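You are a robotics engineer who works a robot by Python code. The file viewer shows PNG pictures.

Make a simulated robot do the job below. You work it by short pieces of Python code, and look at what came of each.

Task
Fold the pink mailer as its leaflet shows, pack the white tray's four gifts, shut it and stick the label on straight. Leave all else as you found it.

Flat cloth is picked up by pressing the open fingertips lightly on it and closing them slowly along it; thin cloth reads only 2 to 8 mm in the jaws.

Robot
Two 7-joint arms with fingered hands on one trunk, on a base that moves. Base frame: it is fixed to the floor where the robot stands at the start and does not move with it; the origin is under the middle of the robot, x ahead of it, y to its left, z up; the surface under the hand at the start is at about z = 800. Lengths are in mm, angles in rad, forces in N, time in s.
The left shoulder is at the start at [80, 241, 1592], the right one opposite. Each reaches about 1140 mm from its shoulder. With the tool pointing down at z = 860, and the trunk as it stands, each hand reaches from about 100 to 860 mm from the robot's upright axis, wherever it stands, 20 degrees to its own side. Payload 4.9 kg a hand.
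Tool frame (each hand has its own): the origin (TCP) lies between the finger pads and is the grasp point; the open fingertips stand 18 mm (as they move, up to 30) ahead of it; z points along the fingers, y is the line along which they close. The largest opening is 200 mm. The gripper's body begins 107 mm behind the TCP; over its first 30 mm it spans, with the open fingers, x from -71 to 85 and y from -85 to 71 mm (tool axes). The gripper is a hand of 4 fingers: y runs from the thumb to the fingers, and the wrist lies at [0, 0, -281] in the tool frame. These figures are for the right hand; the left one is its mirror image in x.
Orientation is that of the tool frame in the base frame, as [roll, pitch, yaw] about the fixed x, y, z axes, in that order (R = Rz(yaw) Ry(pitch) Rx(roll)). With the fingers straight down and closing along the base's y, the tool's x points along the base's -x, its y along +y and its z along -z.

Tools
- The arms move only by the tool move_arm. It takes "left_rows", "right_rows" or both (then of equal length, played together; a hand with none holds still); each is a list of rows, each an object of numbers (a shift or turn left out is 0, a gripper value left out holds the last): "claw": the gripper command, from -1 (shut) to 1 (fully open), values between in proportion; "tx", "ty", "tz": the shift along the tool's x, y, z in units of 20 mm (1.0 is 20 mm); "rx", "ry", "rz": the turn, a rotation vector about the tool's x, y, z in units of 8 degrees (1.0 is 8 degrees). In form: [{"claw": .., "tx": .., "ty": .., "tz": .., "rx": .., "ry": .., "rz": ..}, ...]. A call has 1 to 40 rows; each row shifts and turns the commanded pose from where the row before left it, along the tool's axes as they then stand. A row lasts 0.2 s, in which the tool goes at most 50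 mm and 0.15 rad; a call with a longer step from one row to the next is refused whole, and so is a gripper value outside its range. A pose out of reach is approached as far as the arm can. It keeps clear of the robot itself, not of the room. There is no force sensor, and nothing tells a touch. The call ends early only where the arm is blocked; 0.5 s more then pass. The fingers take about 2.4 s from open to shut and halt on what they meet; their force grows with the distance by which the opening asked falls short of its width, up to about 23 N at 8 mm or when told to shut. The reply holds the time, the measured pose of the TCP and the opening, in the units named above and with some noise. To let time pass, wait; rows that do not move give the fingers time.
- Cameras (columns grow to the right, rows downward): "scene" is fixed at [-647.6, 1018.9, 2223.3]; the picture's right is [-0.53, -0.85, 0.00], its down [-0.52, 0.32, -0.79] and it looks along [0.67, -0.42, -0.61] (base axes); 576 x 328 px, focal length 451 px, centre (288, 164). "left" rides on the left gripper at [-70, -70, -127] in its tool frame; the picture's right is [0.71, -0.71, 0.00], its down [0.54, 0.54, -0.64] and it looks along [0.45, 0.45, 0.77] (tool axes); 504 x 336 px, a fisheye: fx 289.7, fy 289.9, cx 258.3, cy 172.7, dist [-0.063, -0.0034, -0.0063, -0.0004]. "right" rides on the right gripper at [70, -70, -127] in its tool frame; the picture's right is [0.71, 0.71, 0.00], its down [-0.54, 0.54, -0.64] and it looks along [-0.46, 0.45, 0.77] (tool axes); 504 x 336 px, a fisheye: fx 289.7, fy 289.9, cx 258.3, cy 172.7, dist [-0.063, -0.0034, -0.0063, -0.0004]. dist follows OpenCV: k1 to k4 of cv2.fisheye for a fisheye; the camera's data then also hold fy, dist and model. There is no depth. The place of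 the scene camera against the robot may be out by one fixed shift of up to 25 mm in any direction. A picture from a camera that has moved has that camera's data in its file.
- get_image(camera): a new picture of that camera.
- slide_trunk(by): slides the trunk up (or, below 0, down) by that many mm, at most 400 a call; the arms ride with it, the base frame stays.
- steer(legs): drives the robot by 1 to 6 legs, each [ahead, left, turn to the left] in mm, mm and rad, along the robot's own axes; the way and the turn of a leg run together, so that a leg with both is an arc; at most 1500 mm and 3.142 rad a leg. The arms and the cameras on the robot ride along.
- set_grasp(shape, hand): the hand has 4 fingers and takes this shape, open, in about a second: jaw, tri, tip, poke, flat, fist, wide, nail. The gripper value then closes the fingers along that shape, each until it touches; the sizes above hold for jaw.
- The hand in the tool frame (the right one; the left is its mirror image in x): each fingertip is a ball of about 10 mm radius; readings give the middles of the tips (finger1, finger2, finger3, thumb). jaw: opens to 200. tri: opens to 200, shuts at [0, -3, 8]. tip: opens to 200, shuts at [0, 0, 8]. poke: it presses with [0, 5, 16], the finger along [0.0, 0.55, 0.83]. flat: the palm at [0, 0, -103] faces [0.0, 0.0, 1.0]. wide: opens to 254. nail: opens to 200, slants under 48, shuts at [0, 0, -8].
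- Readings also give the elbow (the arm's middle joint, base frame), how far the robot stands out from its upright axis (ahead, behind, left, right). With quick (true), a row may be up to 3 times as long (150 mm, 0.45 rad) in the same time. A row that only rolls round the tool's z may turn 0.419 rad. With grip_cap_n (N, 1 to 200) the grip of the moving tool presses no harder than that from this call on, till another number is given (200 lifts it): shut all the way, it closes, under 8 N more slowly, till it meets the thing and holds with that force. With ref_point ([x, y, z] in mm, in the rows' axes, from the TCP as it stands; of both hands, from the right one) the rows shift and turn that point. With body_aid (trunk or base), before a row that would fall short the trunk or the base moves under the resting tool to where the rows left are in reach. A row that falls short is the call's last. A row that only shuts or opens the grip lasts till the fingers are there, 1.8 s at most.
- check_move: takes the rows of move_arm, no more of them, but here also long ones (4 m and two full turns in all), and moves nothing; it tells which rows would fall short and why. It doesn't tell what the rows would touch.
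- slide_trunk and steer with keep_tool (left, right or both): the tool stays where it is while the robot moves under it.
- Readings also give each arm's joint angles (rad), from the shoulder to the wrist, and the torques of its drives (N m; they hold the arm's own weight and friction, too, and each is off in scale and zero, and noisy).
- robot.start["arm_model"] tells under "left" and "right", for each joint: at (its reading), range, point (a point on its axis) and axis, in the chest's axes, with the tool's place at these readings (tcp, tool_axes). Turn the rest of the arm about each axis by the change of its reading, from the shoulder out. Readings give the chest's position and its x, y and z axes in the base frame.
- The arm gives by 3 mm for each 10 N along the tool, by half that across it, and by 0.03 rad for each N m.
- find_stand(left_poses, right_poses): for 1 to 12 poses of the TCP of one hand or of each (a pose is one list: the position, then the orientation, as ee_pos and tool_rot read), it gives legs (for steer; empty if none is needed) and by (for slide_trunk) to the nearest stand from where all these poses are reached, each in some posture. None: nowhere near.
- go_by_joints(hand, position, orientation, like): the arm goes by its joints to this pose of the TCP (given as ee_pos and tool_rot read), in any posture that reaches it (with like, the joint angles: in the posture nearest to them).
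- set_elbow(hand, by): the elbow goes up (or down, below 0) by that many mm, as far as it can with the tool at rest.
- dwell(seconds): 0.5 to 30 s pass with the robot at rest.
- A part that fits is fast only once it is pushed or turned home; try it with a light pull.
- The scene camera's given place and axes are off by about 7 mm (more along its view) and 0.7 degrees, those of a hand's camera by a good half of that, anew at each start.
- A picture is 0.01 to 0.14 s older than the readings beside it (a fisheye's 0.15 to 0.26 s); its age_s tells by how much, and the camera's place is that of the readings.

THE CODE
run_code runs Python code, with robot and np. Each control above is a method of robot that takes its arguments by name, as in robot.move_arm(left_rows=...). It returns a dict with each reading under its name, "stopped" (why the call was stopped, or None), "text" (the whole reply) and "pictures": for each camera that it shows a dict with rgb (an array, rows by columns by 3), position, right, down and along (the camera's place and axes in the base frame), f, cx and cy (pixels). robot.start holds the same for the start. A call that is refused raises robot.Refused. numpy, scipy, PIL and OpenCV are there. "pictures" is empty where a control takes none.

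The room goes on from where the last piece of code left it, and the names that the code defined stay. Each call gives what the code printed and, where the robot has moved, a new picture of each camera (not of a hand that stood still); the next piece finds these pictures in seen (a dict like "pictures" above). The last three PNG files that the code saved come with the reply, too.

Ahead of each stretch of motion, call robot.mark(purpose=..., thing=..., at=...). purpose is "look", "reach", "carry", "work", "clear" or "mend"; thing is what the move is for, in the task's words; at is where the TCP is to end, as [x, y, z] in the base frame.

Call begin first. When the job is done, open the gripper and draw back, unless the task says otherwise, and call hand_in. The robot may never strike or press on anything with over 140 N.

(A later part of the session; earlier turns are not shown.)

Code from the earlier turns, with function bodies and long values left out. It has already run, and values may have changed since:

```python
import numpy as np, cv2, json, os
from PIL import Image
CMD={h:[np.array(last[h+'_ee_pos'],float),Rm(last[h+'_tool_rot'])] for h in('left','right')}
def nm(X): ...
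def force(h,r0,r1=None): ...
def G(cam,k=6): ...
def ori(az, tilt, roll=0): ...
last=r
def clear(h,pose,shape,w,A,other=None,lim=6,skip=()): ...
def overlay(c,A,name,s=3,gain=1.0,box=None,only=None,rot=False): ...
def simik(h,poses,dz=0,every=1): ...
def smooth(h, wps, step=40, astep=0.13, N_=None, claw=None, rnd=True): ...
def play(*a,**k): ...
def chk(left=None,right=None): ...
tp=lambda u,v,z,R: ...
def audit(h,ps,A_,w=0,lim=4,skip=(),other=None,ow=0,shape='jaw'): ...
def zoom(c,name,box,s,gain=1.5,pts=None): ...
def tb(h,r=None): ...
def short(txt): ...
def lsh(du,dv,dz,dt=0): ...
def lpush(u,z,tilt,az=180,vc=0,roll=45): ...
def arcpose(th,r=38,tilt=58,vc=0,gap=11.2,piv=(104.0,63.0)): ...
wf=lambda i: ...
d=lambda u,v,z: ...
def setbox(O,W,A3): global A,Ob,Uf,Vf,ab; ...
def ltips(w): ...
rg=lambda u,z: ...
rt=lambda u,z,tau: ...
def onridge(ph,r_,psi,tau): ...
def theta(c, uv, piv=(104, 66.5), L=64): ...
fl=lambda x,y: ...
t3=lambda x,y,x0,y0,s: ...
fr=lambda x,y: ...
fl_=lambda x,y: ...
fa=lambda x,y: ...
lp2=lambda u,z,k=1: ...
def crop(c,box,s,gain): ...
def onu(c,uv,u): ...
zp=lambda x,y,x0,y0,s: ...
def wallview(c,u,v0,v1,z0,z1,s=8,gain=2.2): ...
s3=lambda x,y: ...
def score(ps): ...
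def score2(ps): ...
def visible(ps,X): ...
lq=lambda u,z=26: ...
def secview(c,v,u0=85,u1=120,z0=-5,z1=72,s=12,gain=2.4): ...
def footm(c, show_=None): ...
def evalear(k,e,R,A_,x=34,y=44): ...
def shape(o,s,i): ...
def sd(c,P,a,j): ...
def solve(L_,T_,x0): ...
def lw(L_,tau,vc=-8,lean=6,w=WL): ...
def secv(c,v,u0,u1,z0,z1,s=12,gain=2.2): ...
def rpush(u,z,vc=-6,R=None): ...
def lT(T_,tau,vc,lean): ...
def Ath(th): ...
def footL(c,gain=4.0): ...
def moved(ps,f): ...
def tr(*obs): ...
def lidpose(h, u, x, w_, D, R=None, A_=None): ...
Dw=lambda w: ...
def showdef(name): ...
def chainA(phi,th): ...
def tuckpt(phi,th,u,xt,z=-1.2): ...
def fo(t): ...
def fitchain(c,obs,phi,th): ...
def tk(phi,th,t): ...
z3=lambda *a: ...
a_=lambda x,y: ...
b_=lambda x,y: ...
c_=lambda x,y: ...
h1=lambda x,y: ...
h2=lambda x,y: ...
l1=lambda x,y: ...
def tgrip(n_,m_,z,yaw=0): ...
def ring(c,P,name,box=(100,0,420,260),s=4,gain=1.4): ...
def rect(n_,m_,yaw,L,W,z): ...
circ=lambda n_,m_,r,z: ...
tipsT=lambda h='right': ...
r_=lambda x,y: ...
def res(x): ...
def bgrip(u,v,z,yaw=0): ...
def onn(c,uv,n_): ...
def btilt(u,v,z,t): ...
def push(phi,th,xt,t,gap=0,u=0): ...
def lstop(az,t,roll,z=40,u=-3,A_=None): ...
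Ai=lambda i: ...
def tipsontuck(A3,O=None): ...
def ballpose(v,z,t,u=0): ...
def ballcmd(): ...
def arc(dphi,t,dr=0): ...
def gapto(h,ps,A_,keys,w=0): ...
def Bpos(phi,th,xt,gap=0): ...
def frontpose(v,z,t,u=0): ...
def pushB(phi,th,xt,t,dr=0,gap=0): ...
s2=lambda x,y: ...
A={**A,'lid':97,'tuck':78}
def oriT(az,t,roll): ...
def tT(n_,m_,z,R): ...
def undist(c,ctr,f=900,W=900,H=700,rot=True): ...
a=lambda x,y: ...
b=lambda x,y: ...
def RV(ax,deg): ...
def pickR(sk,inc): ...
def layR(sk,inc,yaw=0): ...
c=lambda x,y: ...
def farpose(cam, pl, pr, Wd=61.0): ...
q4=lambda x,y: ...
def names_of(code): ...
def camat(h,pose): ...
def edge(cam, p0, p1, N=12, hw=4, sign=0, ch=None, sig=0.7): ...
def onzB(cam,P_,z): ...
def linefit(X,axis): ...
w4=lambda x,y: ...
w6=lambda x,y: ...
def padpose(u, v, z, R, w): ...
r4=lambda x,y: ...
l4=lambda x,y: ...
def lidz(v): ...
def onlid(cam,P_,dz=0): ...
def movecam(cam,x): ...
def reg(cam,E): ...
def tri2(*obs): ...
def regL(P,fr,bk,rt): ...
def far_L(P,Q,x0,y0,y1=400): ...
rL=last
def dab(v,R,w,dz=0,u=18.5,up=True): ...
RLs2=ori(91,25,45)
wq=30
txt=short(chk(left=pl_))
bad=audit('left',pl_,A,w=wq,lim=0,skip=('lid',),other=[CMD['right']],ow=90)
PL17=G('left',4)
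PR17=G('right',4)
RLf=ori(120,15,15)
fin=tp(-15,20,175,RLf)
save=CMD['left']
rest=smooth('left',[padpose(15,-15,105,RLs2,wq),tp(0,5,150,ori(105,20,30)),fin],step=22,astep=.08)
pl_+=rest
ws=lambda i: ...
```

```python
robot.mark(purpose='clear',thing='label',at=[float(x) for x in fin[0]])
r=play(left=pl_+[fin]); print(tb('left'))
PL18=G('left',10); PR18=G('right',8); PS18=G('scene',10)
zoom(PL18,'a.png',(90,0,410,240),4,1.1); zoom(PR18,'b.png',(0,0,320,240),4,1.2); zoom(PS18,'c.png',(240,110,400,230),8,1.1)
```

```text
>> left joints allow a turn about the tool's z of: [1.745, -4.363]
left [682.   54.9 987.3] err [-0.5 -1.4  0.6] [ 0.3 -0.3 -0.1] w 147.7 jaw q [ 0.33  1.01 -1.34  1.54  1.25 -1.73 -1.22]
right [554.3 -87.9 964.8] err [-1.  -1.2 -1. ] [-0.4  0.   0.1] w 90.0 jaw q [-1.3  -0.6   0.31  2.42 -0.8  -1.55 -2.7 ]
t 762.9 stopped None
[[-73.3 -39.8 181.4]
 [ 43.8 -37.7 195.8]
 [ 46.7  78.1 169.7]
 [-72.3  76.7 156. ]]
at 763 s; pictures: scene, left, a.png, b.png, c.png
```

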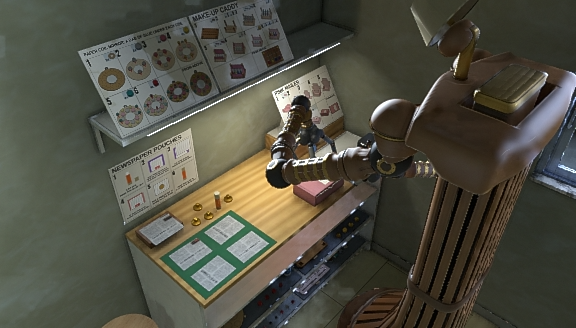

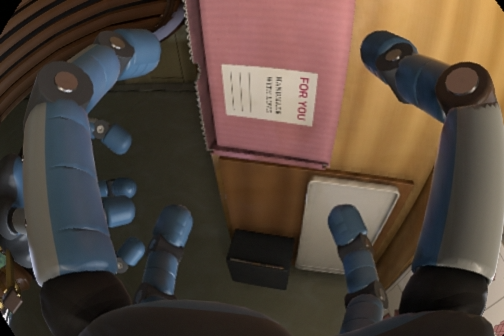

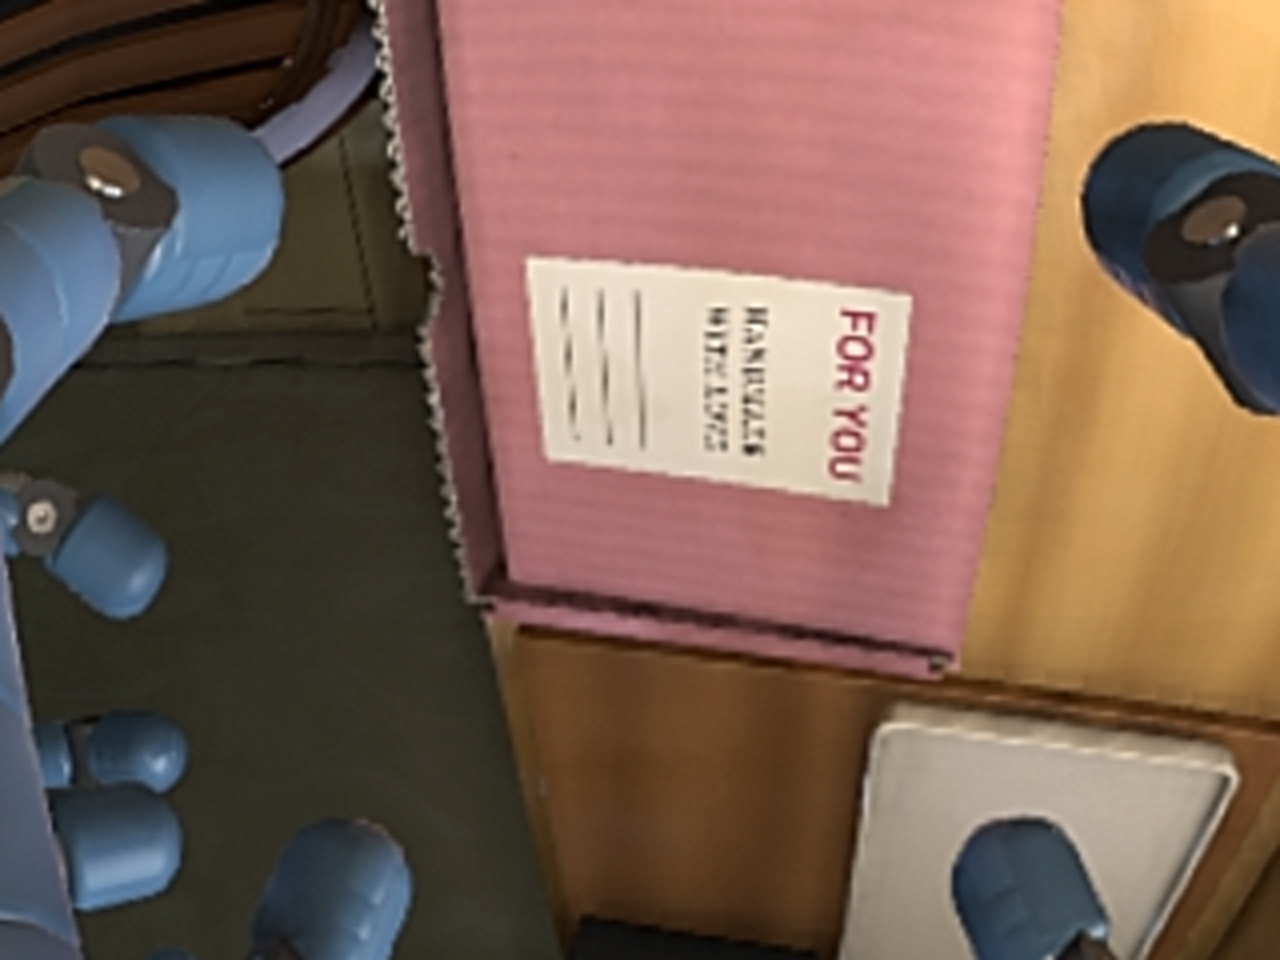

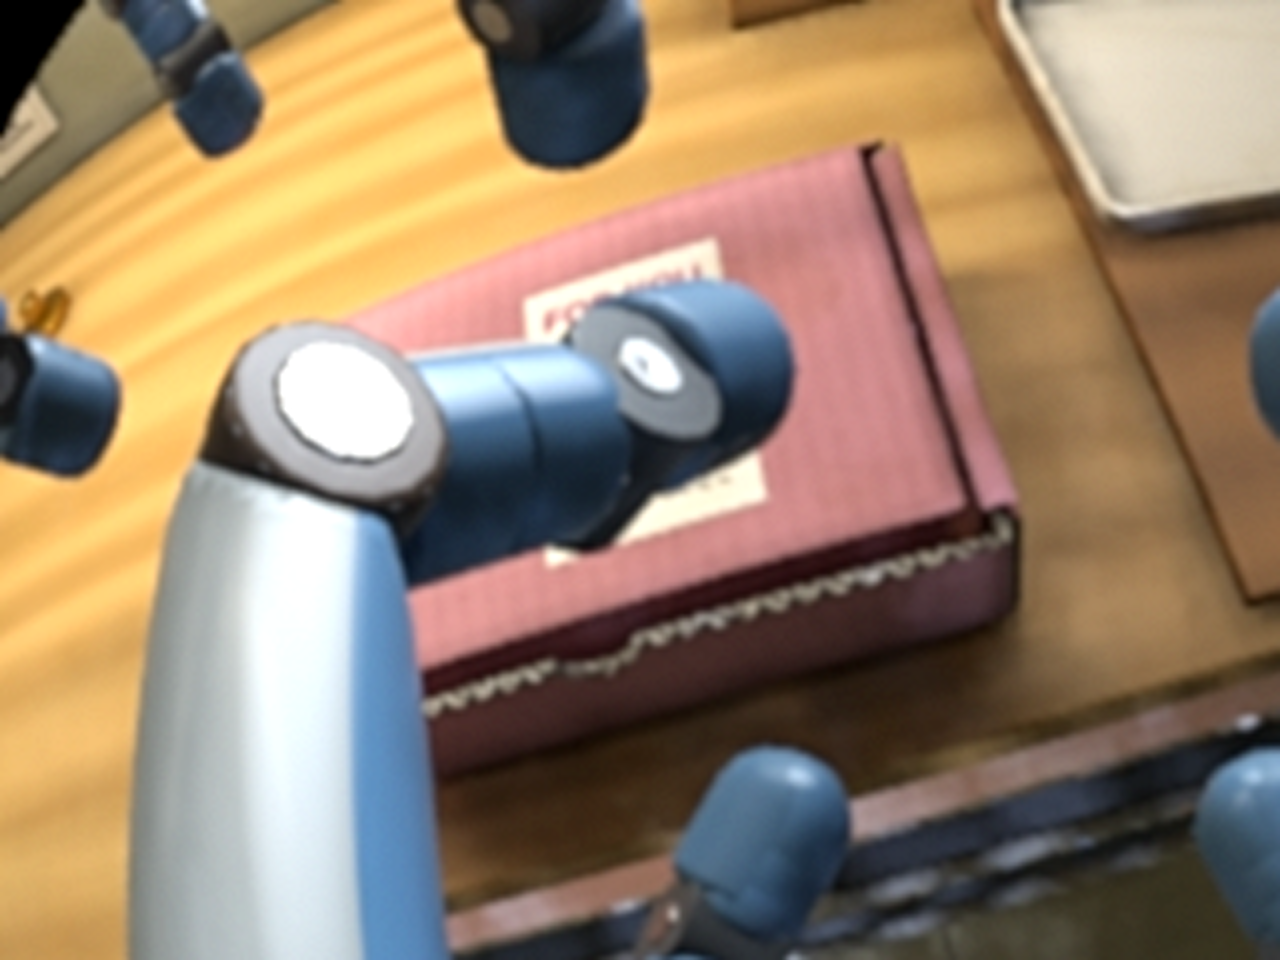

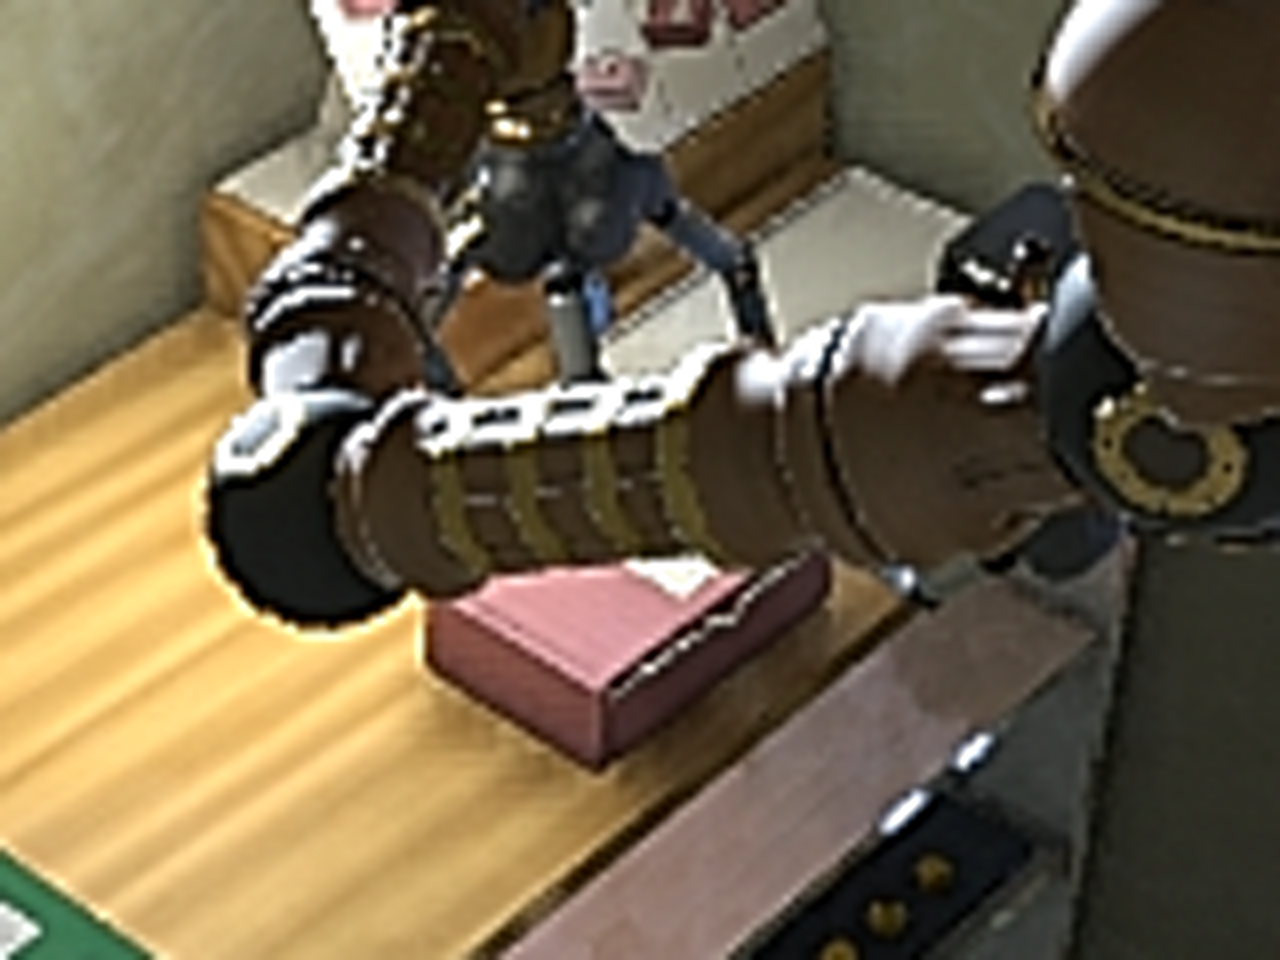

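```python
k4=lambda x,y: zp(x,y,90,0,4)
E={'front':edge(PL18,k4(441,20),k4(505,560),16,hw=2),'back':edge(PL18,k4(1060,20),k4(963,630),16,hw=3),'right':edge(PL18,k4(530,584),k4(900,645),12,hw=1.6,sign=-1)}
for k,P_ in E.items(): print(k,linefit(onlid(PL18,P_),0 if k in('front','back') else 1), onlid(PL18,P_).mean(0).round(1))
QL=reg(PL18,E)
Lb={'left':(edge(PL18,k4(545,258),k4(895,294),14,hw=2.5,ch=(0,1,0)),1),'right':(edge(PL18,k4(565,461),k4(872,503),14,hw=2.5,ch=(0,1,0)),1),
    'near':(edge(PL18,k4(528,272),k4(546,445),10,hw=2.5,ch=(0,1,0)),0),'far':(edge(PL18,k4(910,310),k4(890,490),10,hw=2.5,ch=(0,1,0)),0)}
for k,(P_,ax) in Lb.items(): print('label',k,linefit(onlid(QL,P_,.3),ax),onlid(QL,P_,.3).mean(0).round(1))
j4=lambda x,y: zp(x,y,0,0,4)
for nme,pr,pl in [('near left',(548,568),(526,256)),('near right',(767,499),(547,459)),('far left',(524,299),(912,296)),('far right',(717,238),(888,506)),('lid front right',(966,508),(507,579)),('lid back right',(862,150),(955,655))]:
    print(nme,tri2((PR18,j4(*pr)),(PL18,k4(*pl))))
overlay(PL18,A,'a.png',s=4,gain=1.1,box=(150,0,400,200),only=['lid','F','sR'])
overlay(PR18,A,'b.png',s=4,gain=1.2,box=(60,0,300,220),only=['lid','F','sR'])
```

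```text
front {'yaw': 0.27, 'at0': -59.2, 'rms': 0.14, 'rng': [-73.0, 86.0]} [  1.  -59.2  60.9]
back {'yaw': 0.18, 'at0': 70.0, 'rms': 0.44, 'rng': [-83.0, 83.0]} [-6.4 70.  65.9]
right {'yaw': 1.42, 'at0': 92.6, 'rms': 0.22, 'rng': [-53.0, 55.0]} [92.6  2.  63.3]
reg [ 1.47  0.53  2.29  0.65 -0.38 -0.27] rms 0.29
label left {'yaw': 0.01, 'at0': -9.0, 'rms': 0.21, 'rng': [-37.0, 45.0]} [-9.   4.9 63.7]
label right {'yaw': 0.07, 'at0': 51.6, 'rms': 0.2, 'rng': [-36.0, 45.0]} [51.6  4.6 63.7]
label near {'yaw': -0.24, 'at0': -41.8, 'rms': 0.11, 'rng': [-5.0, 47.0]} [ 20.6 -41.9  61.9]
label far {'yaw': -0.27, 'at0': 48.7, 'rms': 0.12, 'rng': [-5.0, 47.0]} [20.  48.6 65.4]
near left (array([ -9.6, -45.2,  56.3]), [0.5, 0.5])
near right (array([ 51.5, -44.7,  56.7]), [0.4, 0.4])
far left (array([-9.9, 46.6, 59.5]), [0.6, 0.6])
far right (array([51.7, 46.7, 58.7]), [0.6, 0.6])
lid front right (array([ 99.1, -61.8,  55.7]), [0.8, 0.8])
lid back right (array([100.9,  71.1,  57.2]), [0.4, 0.4])
at 763 s; pictures: a.png, b.png
```

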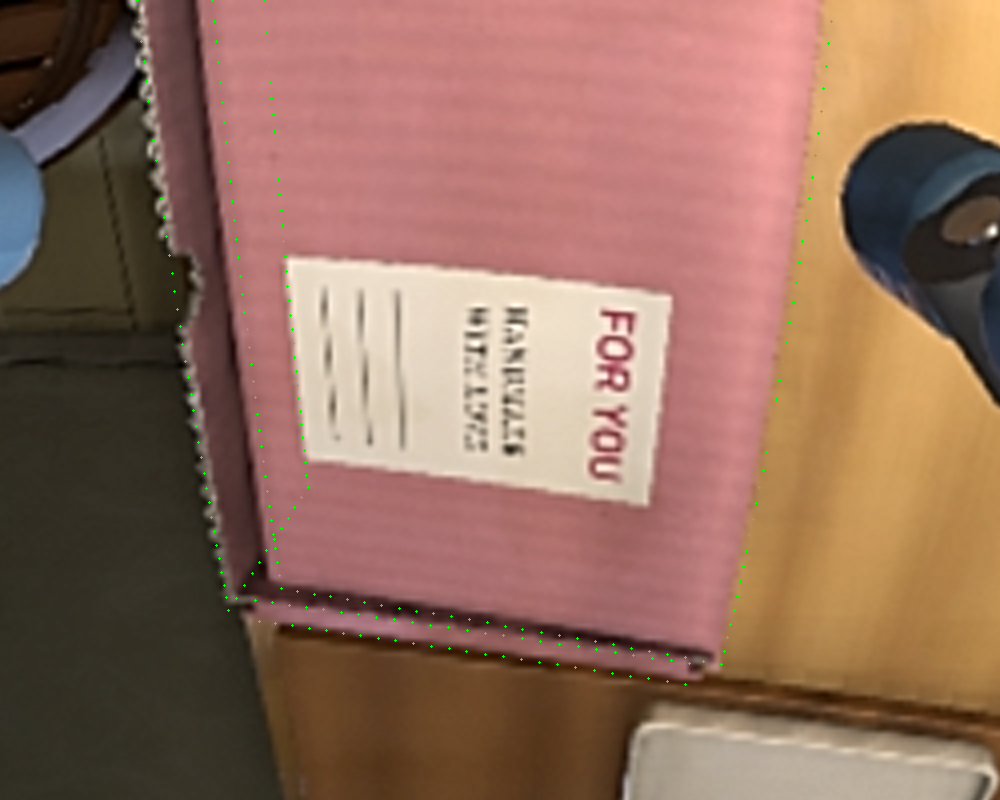

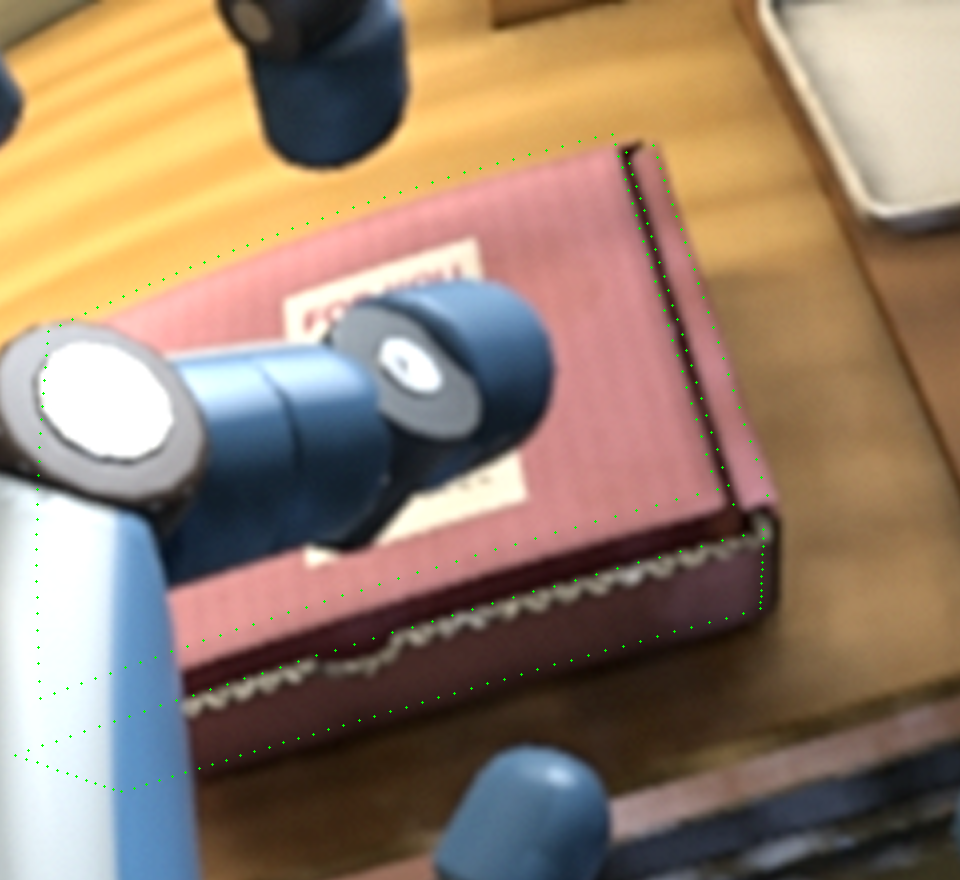

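```python
finL=tp(-105,-5,240,RLf); finR=tp(112,-135,225,layR(0,36,-22))
pl_=smooth('left',[finL],step=24,claw=1); pr_=smooth('right',[finR],step=24,N_=len(pl_),claw=0.7)
print(len(pl_),len(pr_),short(chk(left=pl_,right=pr_)))
print(audit('left',pl_,A,w=200,lim=25,other=pr_,ow=170),audit('right',pr_,A,w=170,lim=25))
simik('right',pr_,every=4); simik('left',pl_,every=4)
```

```text
5 5 every row is in reach
   left 0 [-34.  17. 197.] [('HAND thtip', 'f2d', 0)]
   left 1 [-52.  12. 210.] [('HAND thtip', 'f2d', 7)]
   left 2 [-70.   7. 223.] [('HAND thd', 'f2d', 26)]
3 0
0 [-1.29 -0.58  0.33  2.46 -0.78 -1.59 -2.74] 0.0 0.0 elbow [  83. -510. 1039.] wrist [ 285. -160. 1133.]
4 [-1.26 -0.48  0.39  2.57 -0.74 -1.76 -2.9 ] 4.5 0.6 elbow [  91. -473. 1021.] wrist [ 298. -160. 1196.]
0 [ 0.37  1.01 -1.33  1.59  1.27 -1.76 -1.22] 0.0 0.0 elbow [ 508.  279. 1208.] wrist [ 727.  -68. 1272.]
4 [ 0.54  1.03 -1.32  1.77  1.34 -1.87 -1.19] 0.0 0.0 elbow [ 490.  340. 1214.] wrist [ 708.    4. 1324.]
at 763 s; pictures: scene
```

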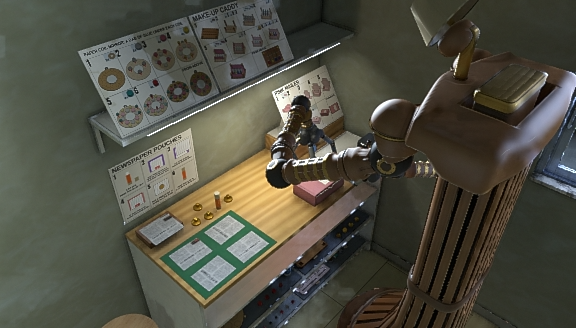

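```python
finR=tp(116,-130,205,layR(0,35,-22))
pl_=smooth('left',[finL],step=24); pr_=smooth('right',[finR],step=24,N_=len(pl_))
pl_[2]=pl_[2][:2]+(1,); pr_[1]=pr_[1][:2]+(0.55,)
wl=[150,150,167,184,200]; wr=[90,107,124,141,155]
txt=short(chk(left=pl_,right=pr_)); bad=0
for i in range(5):
    c_=clear('left',pl_[i][:2],'jaw',wl[i],A,other=('right',pr_[i][:2],'jaw',wr[i]),lim=20); bad+=len(c_)
print(txt,bad); assert 'every row' in txt and not bad
robot.mark(purpose='clear',thing='pink mailer',at=[float(x) for x in finL[0]])
r=play(left=pl_,right=pr_); print(nm(last['right_elbow']))
PL19=G('left',8); PR19=G('right',8); PS19=G('scene',10)
zoom(PL19,'a.png',(0,0,504,336),2.5,1.1); zoom(PR19,'b.png',(0,0,504,336),2.5,1.2)
s0=robot.start['pictures']['scene']['rgb']
im=np.vstack([cv2.resize(x[110:300,120:400].astype(np.uint8),None,fx=3.6,fy=3.6,interpolation=cv2.INTER_CUBIC) for x in (s0,np.clip(PS19['rgb'],0,255))]); Image.fromarray(im).save('c.png')
```

```text
every row is in reach 0
  >> left joints allow a turn about the tool's z of: [1.745, -4.189]
  >> right joints allow a turn about the tool's z of: [6.109, -0.524]
left [ 633.2  136.7 1053.8] err [-2.3 -0.3  2.1] [ 0.2 -0.3 -0.1] w 197.8 jaw q [ 0.56  1.17 -1.45  1.78  1.45 -1.72 -1.16]
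right [ 560.4 -110.  1012.5] err [-1.3 -0.8 -0.7] [-0.4  0.1 -0. ] w 151.9 jaw q [-1.26 -0.53  0.37  2.53 -0.75 -1.7  -2.83]
t 764.5 stopped None
[  82.4 -490.  1028.2]
at 765 s; pictures: scene, right, left, a.png, b.png, c.png
```

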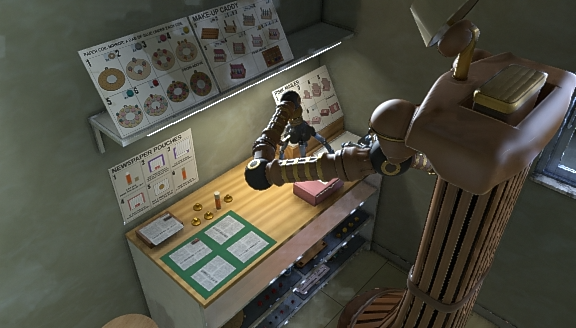

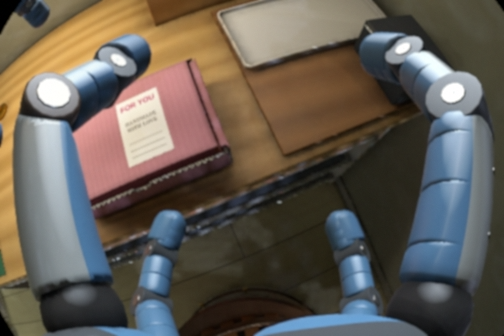

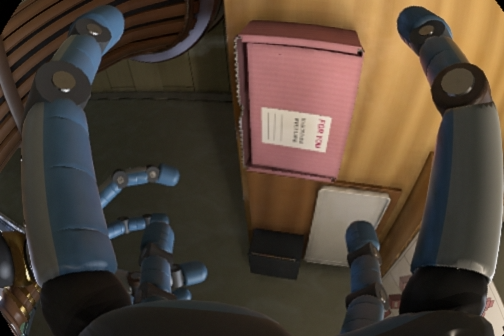

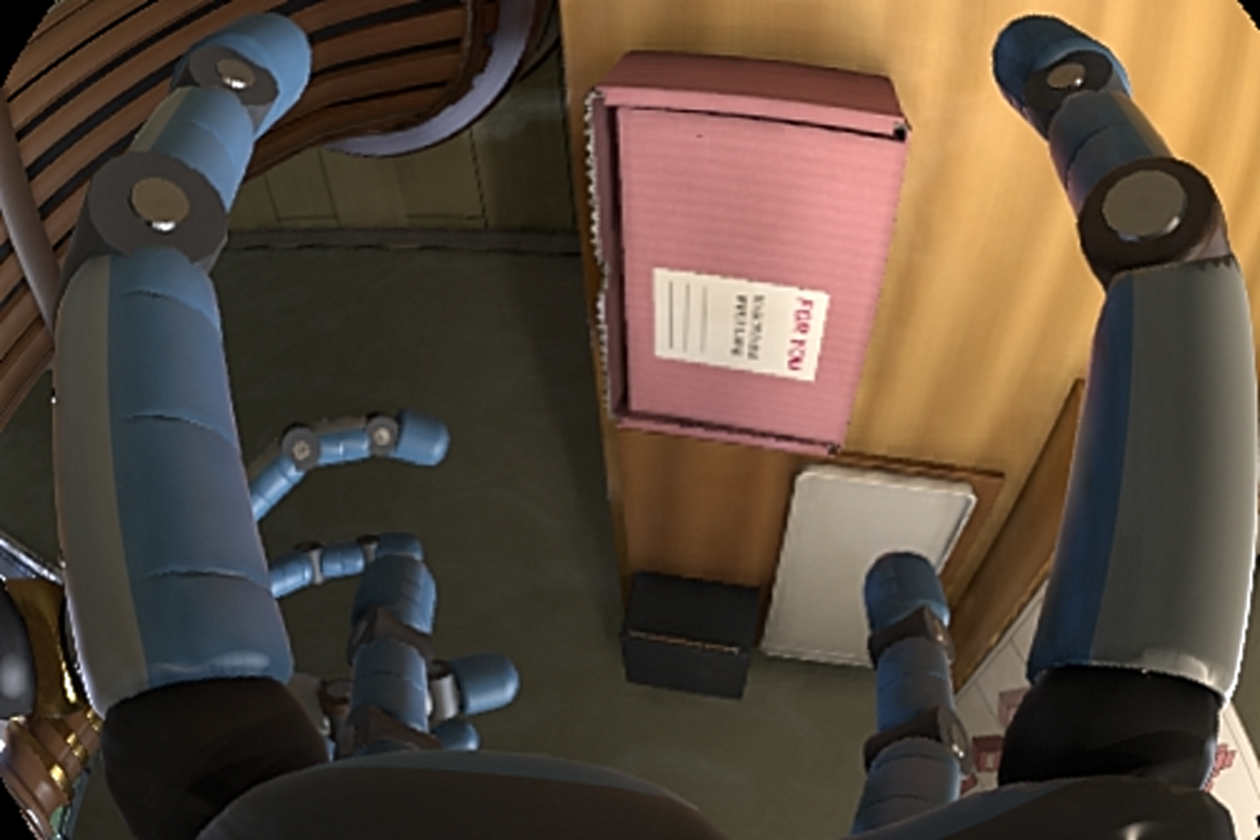

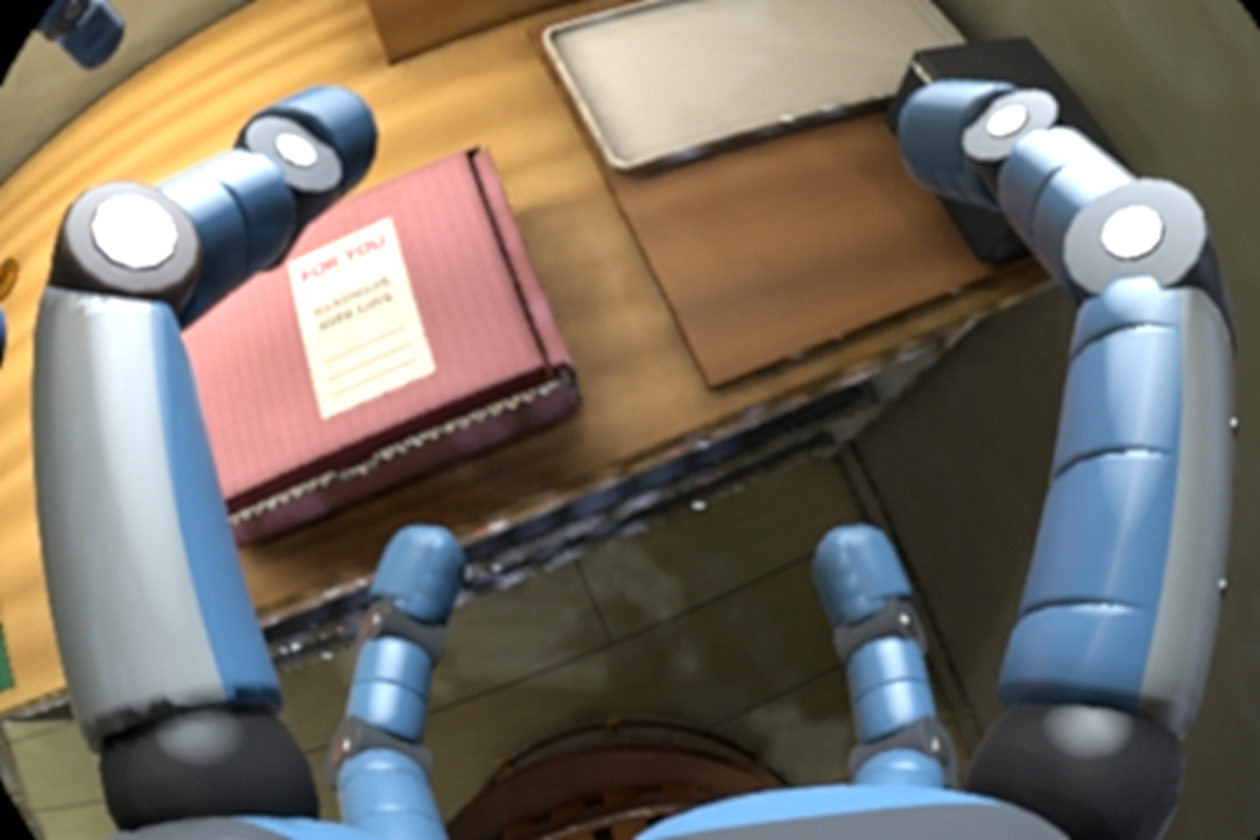

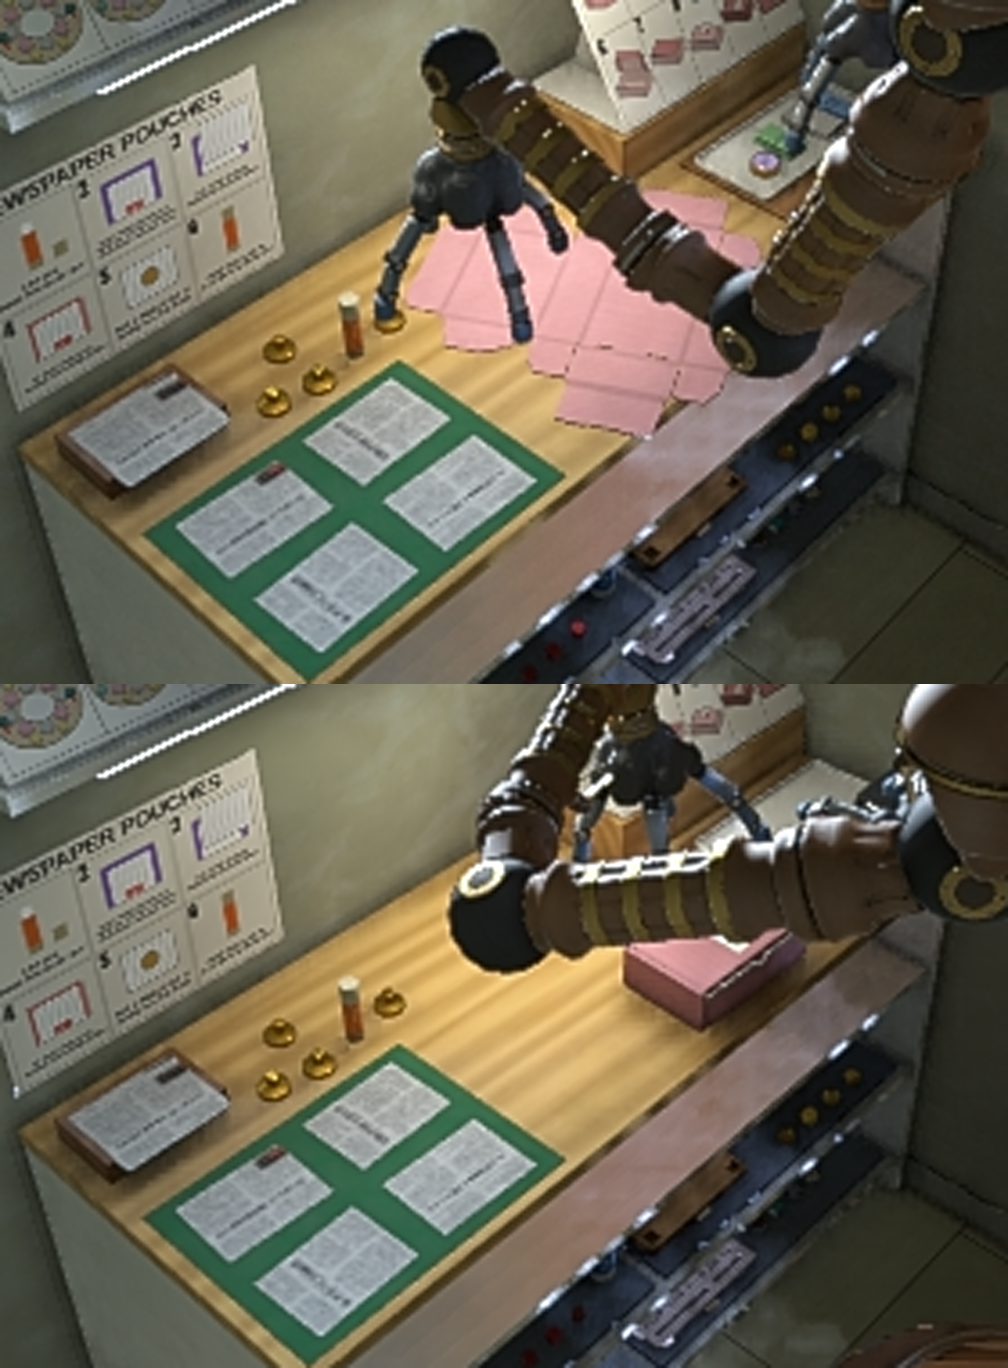

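Request:
hand_in()

```text
Handed in.
```

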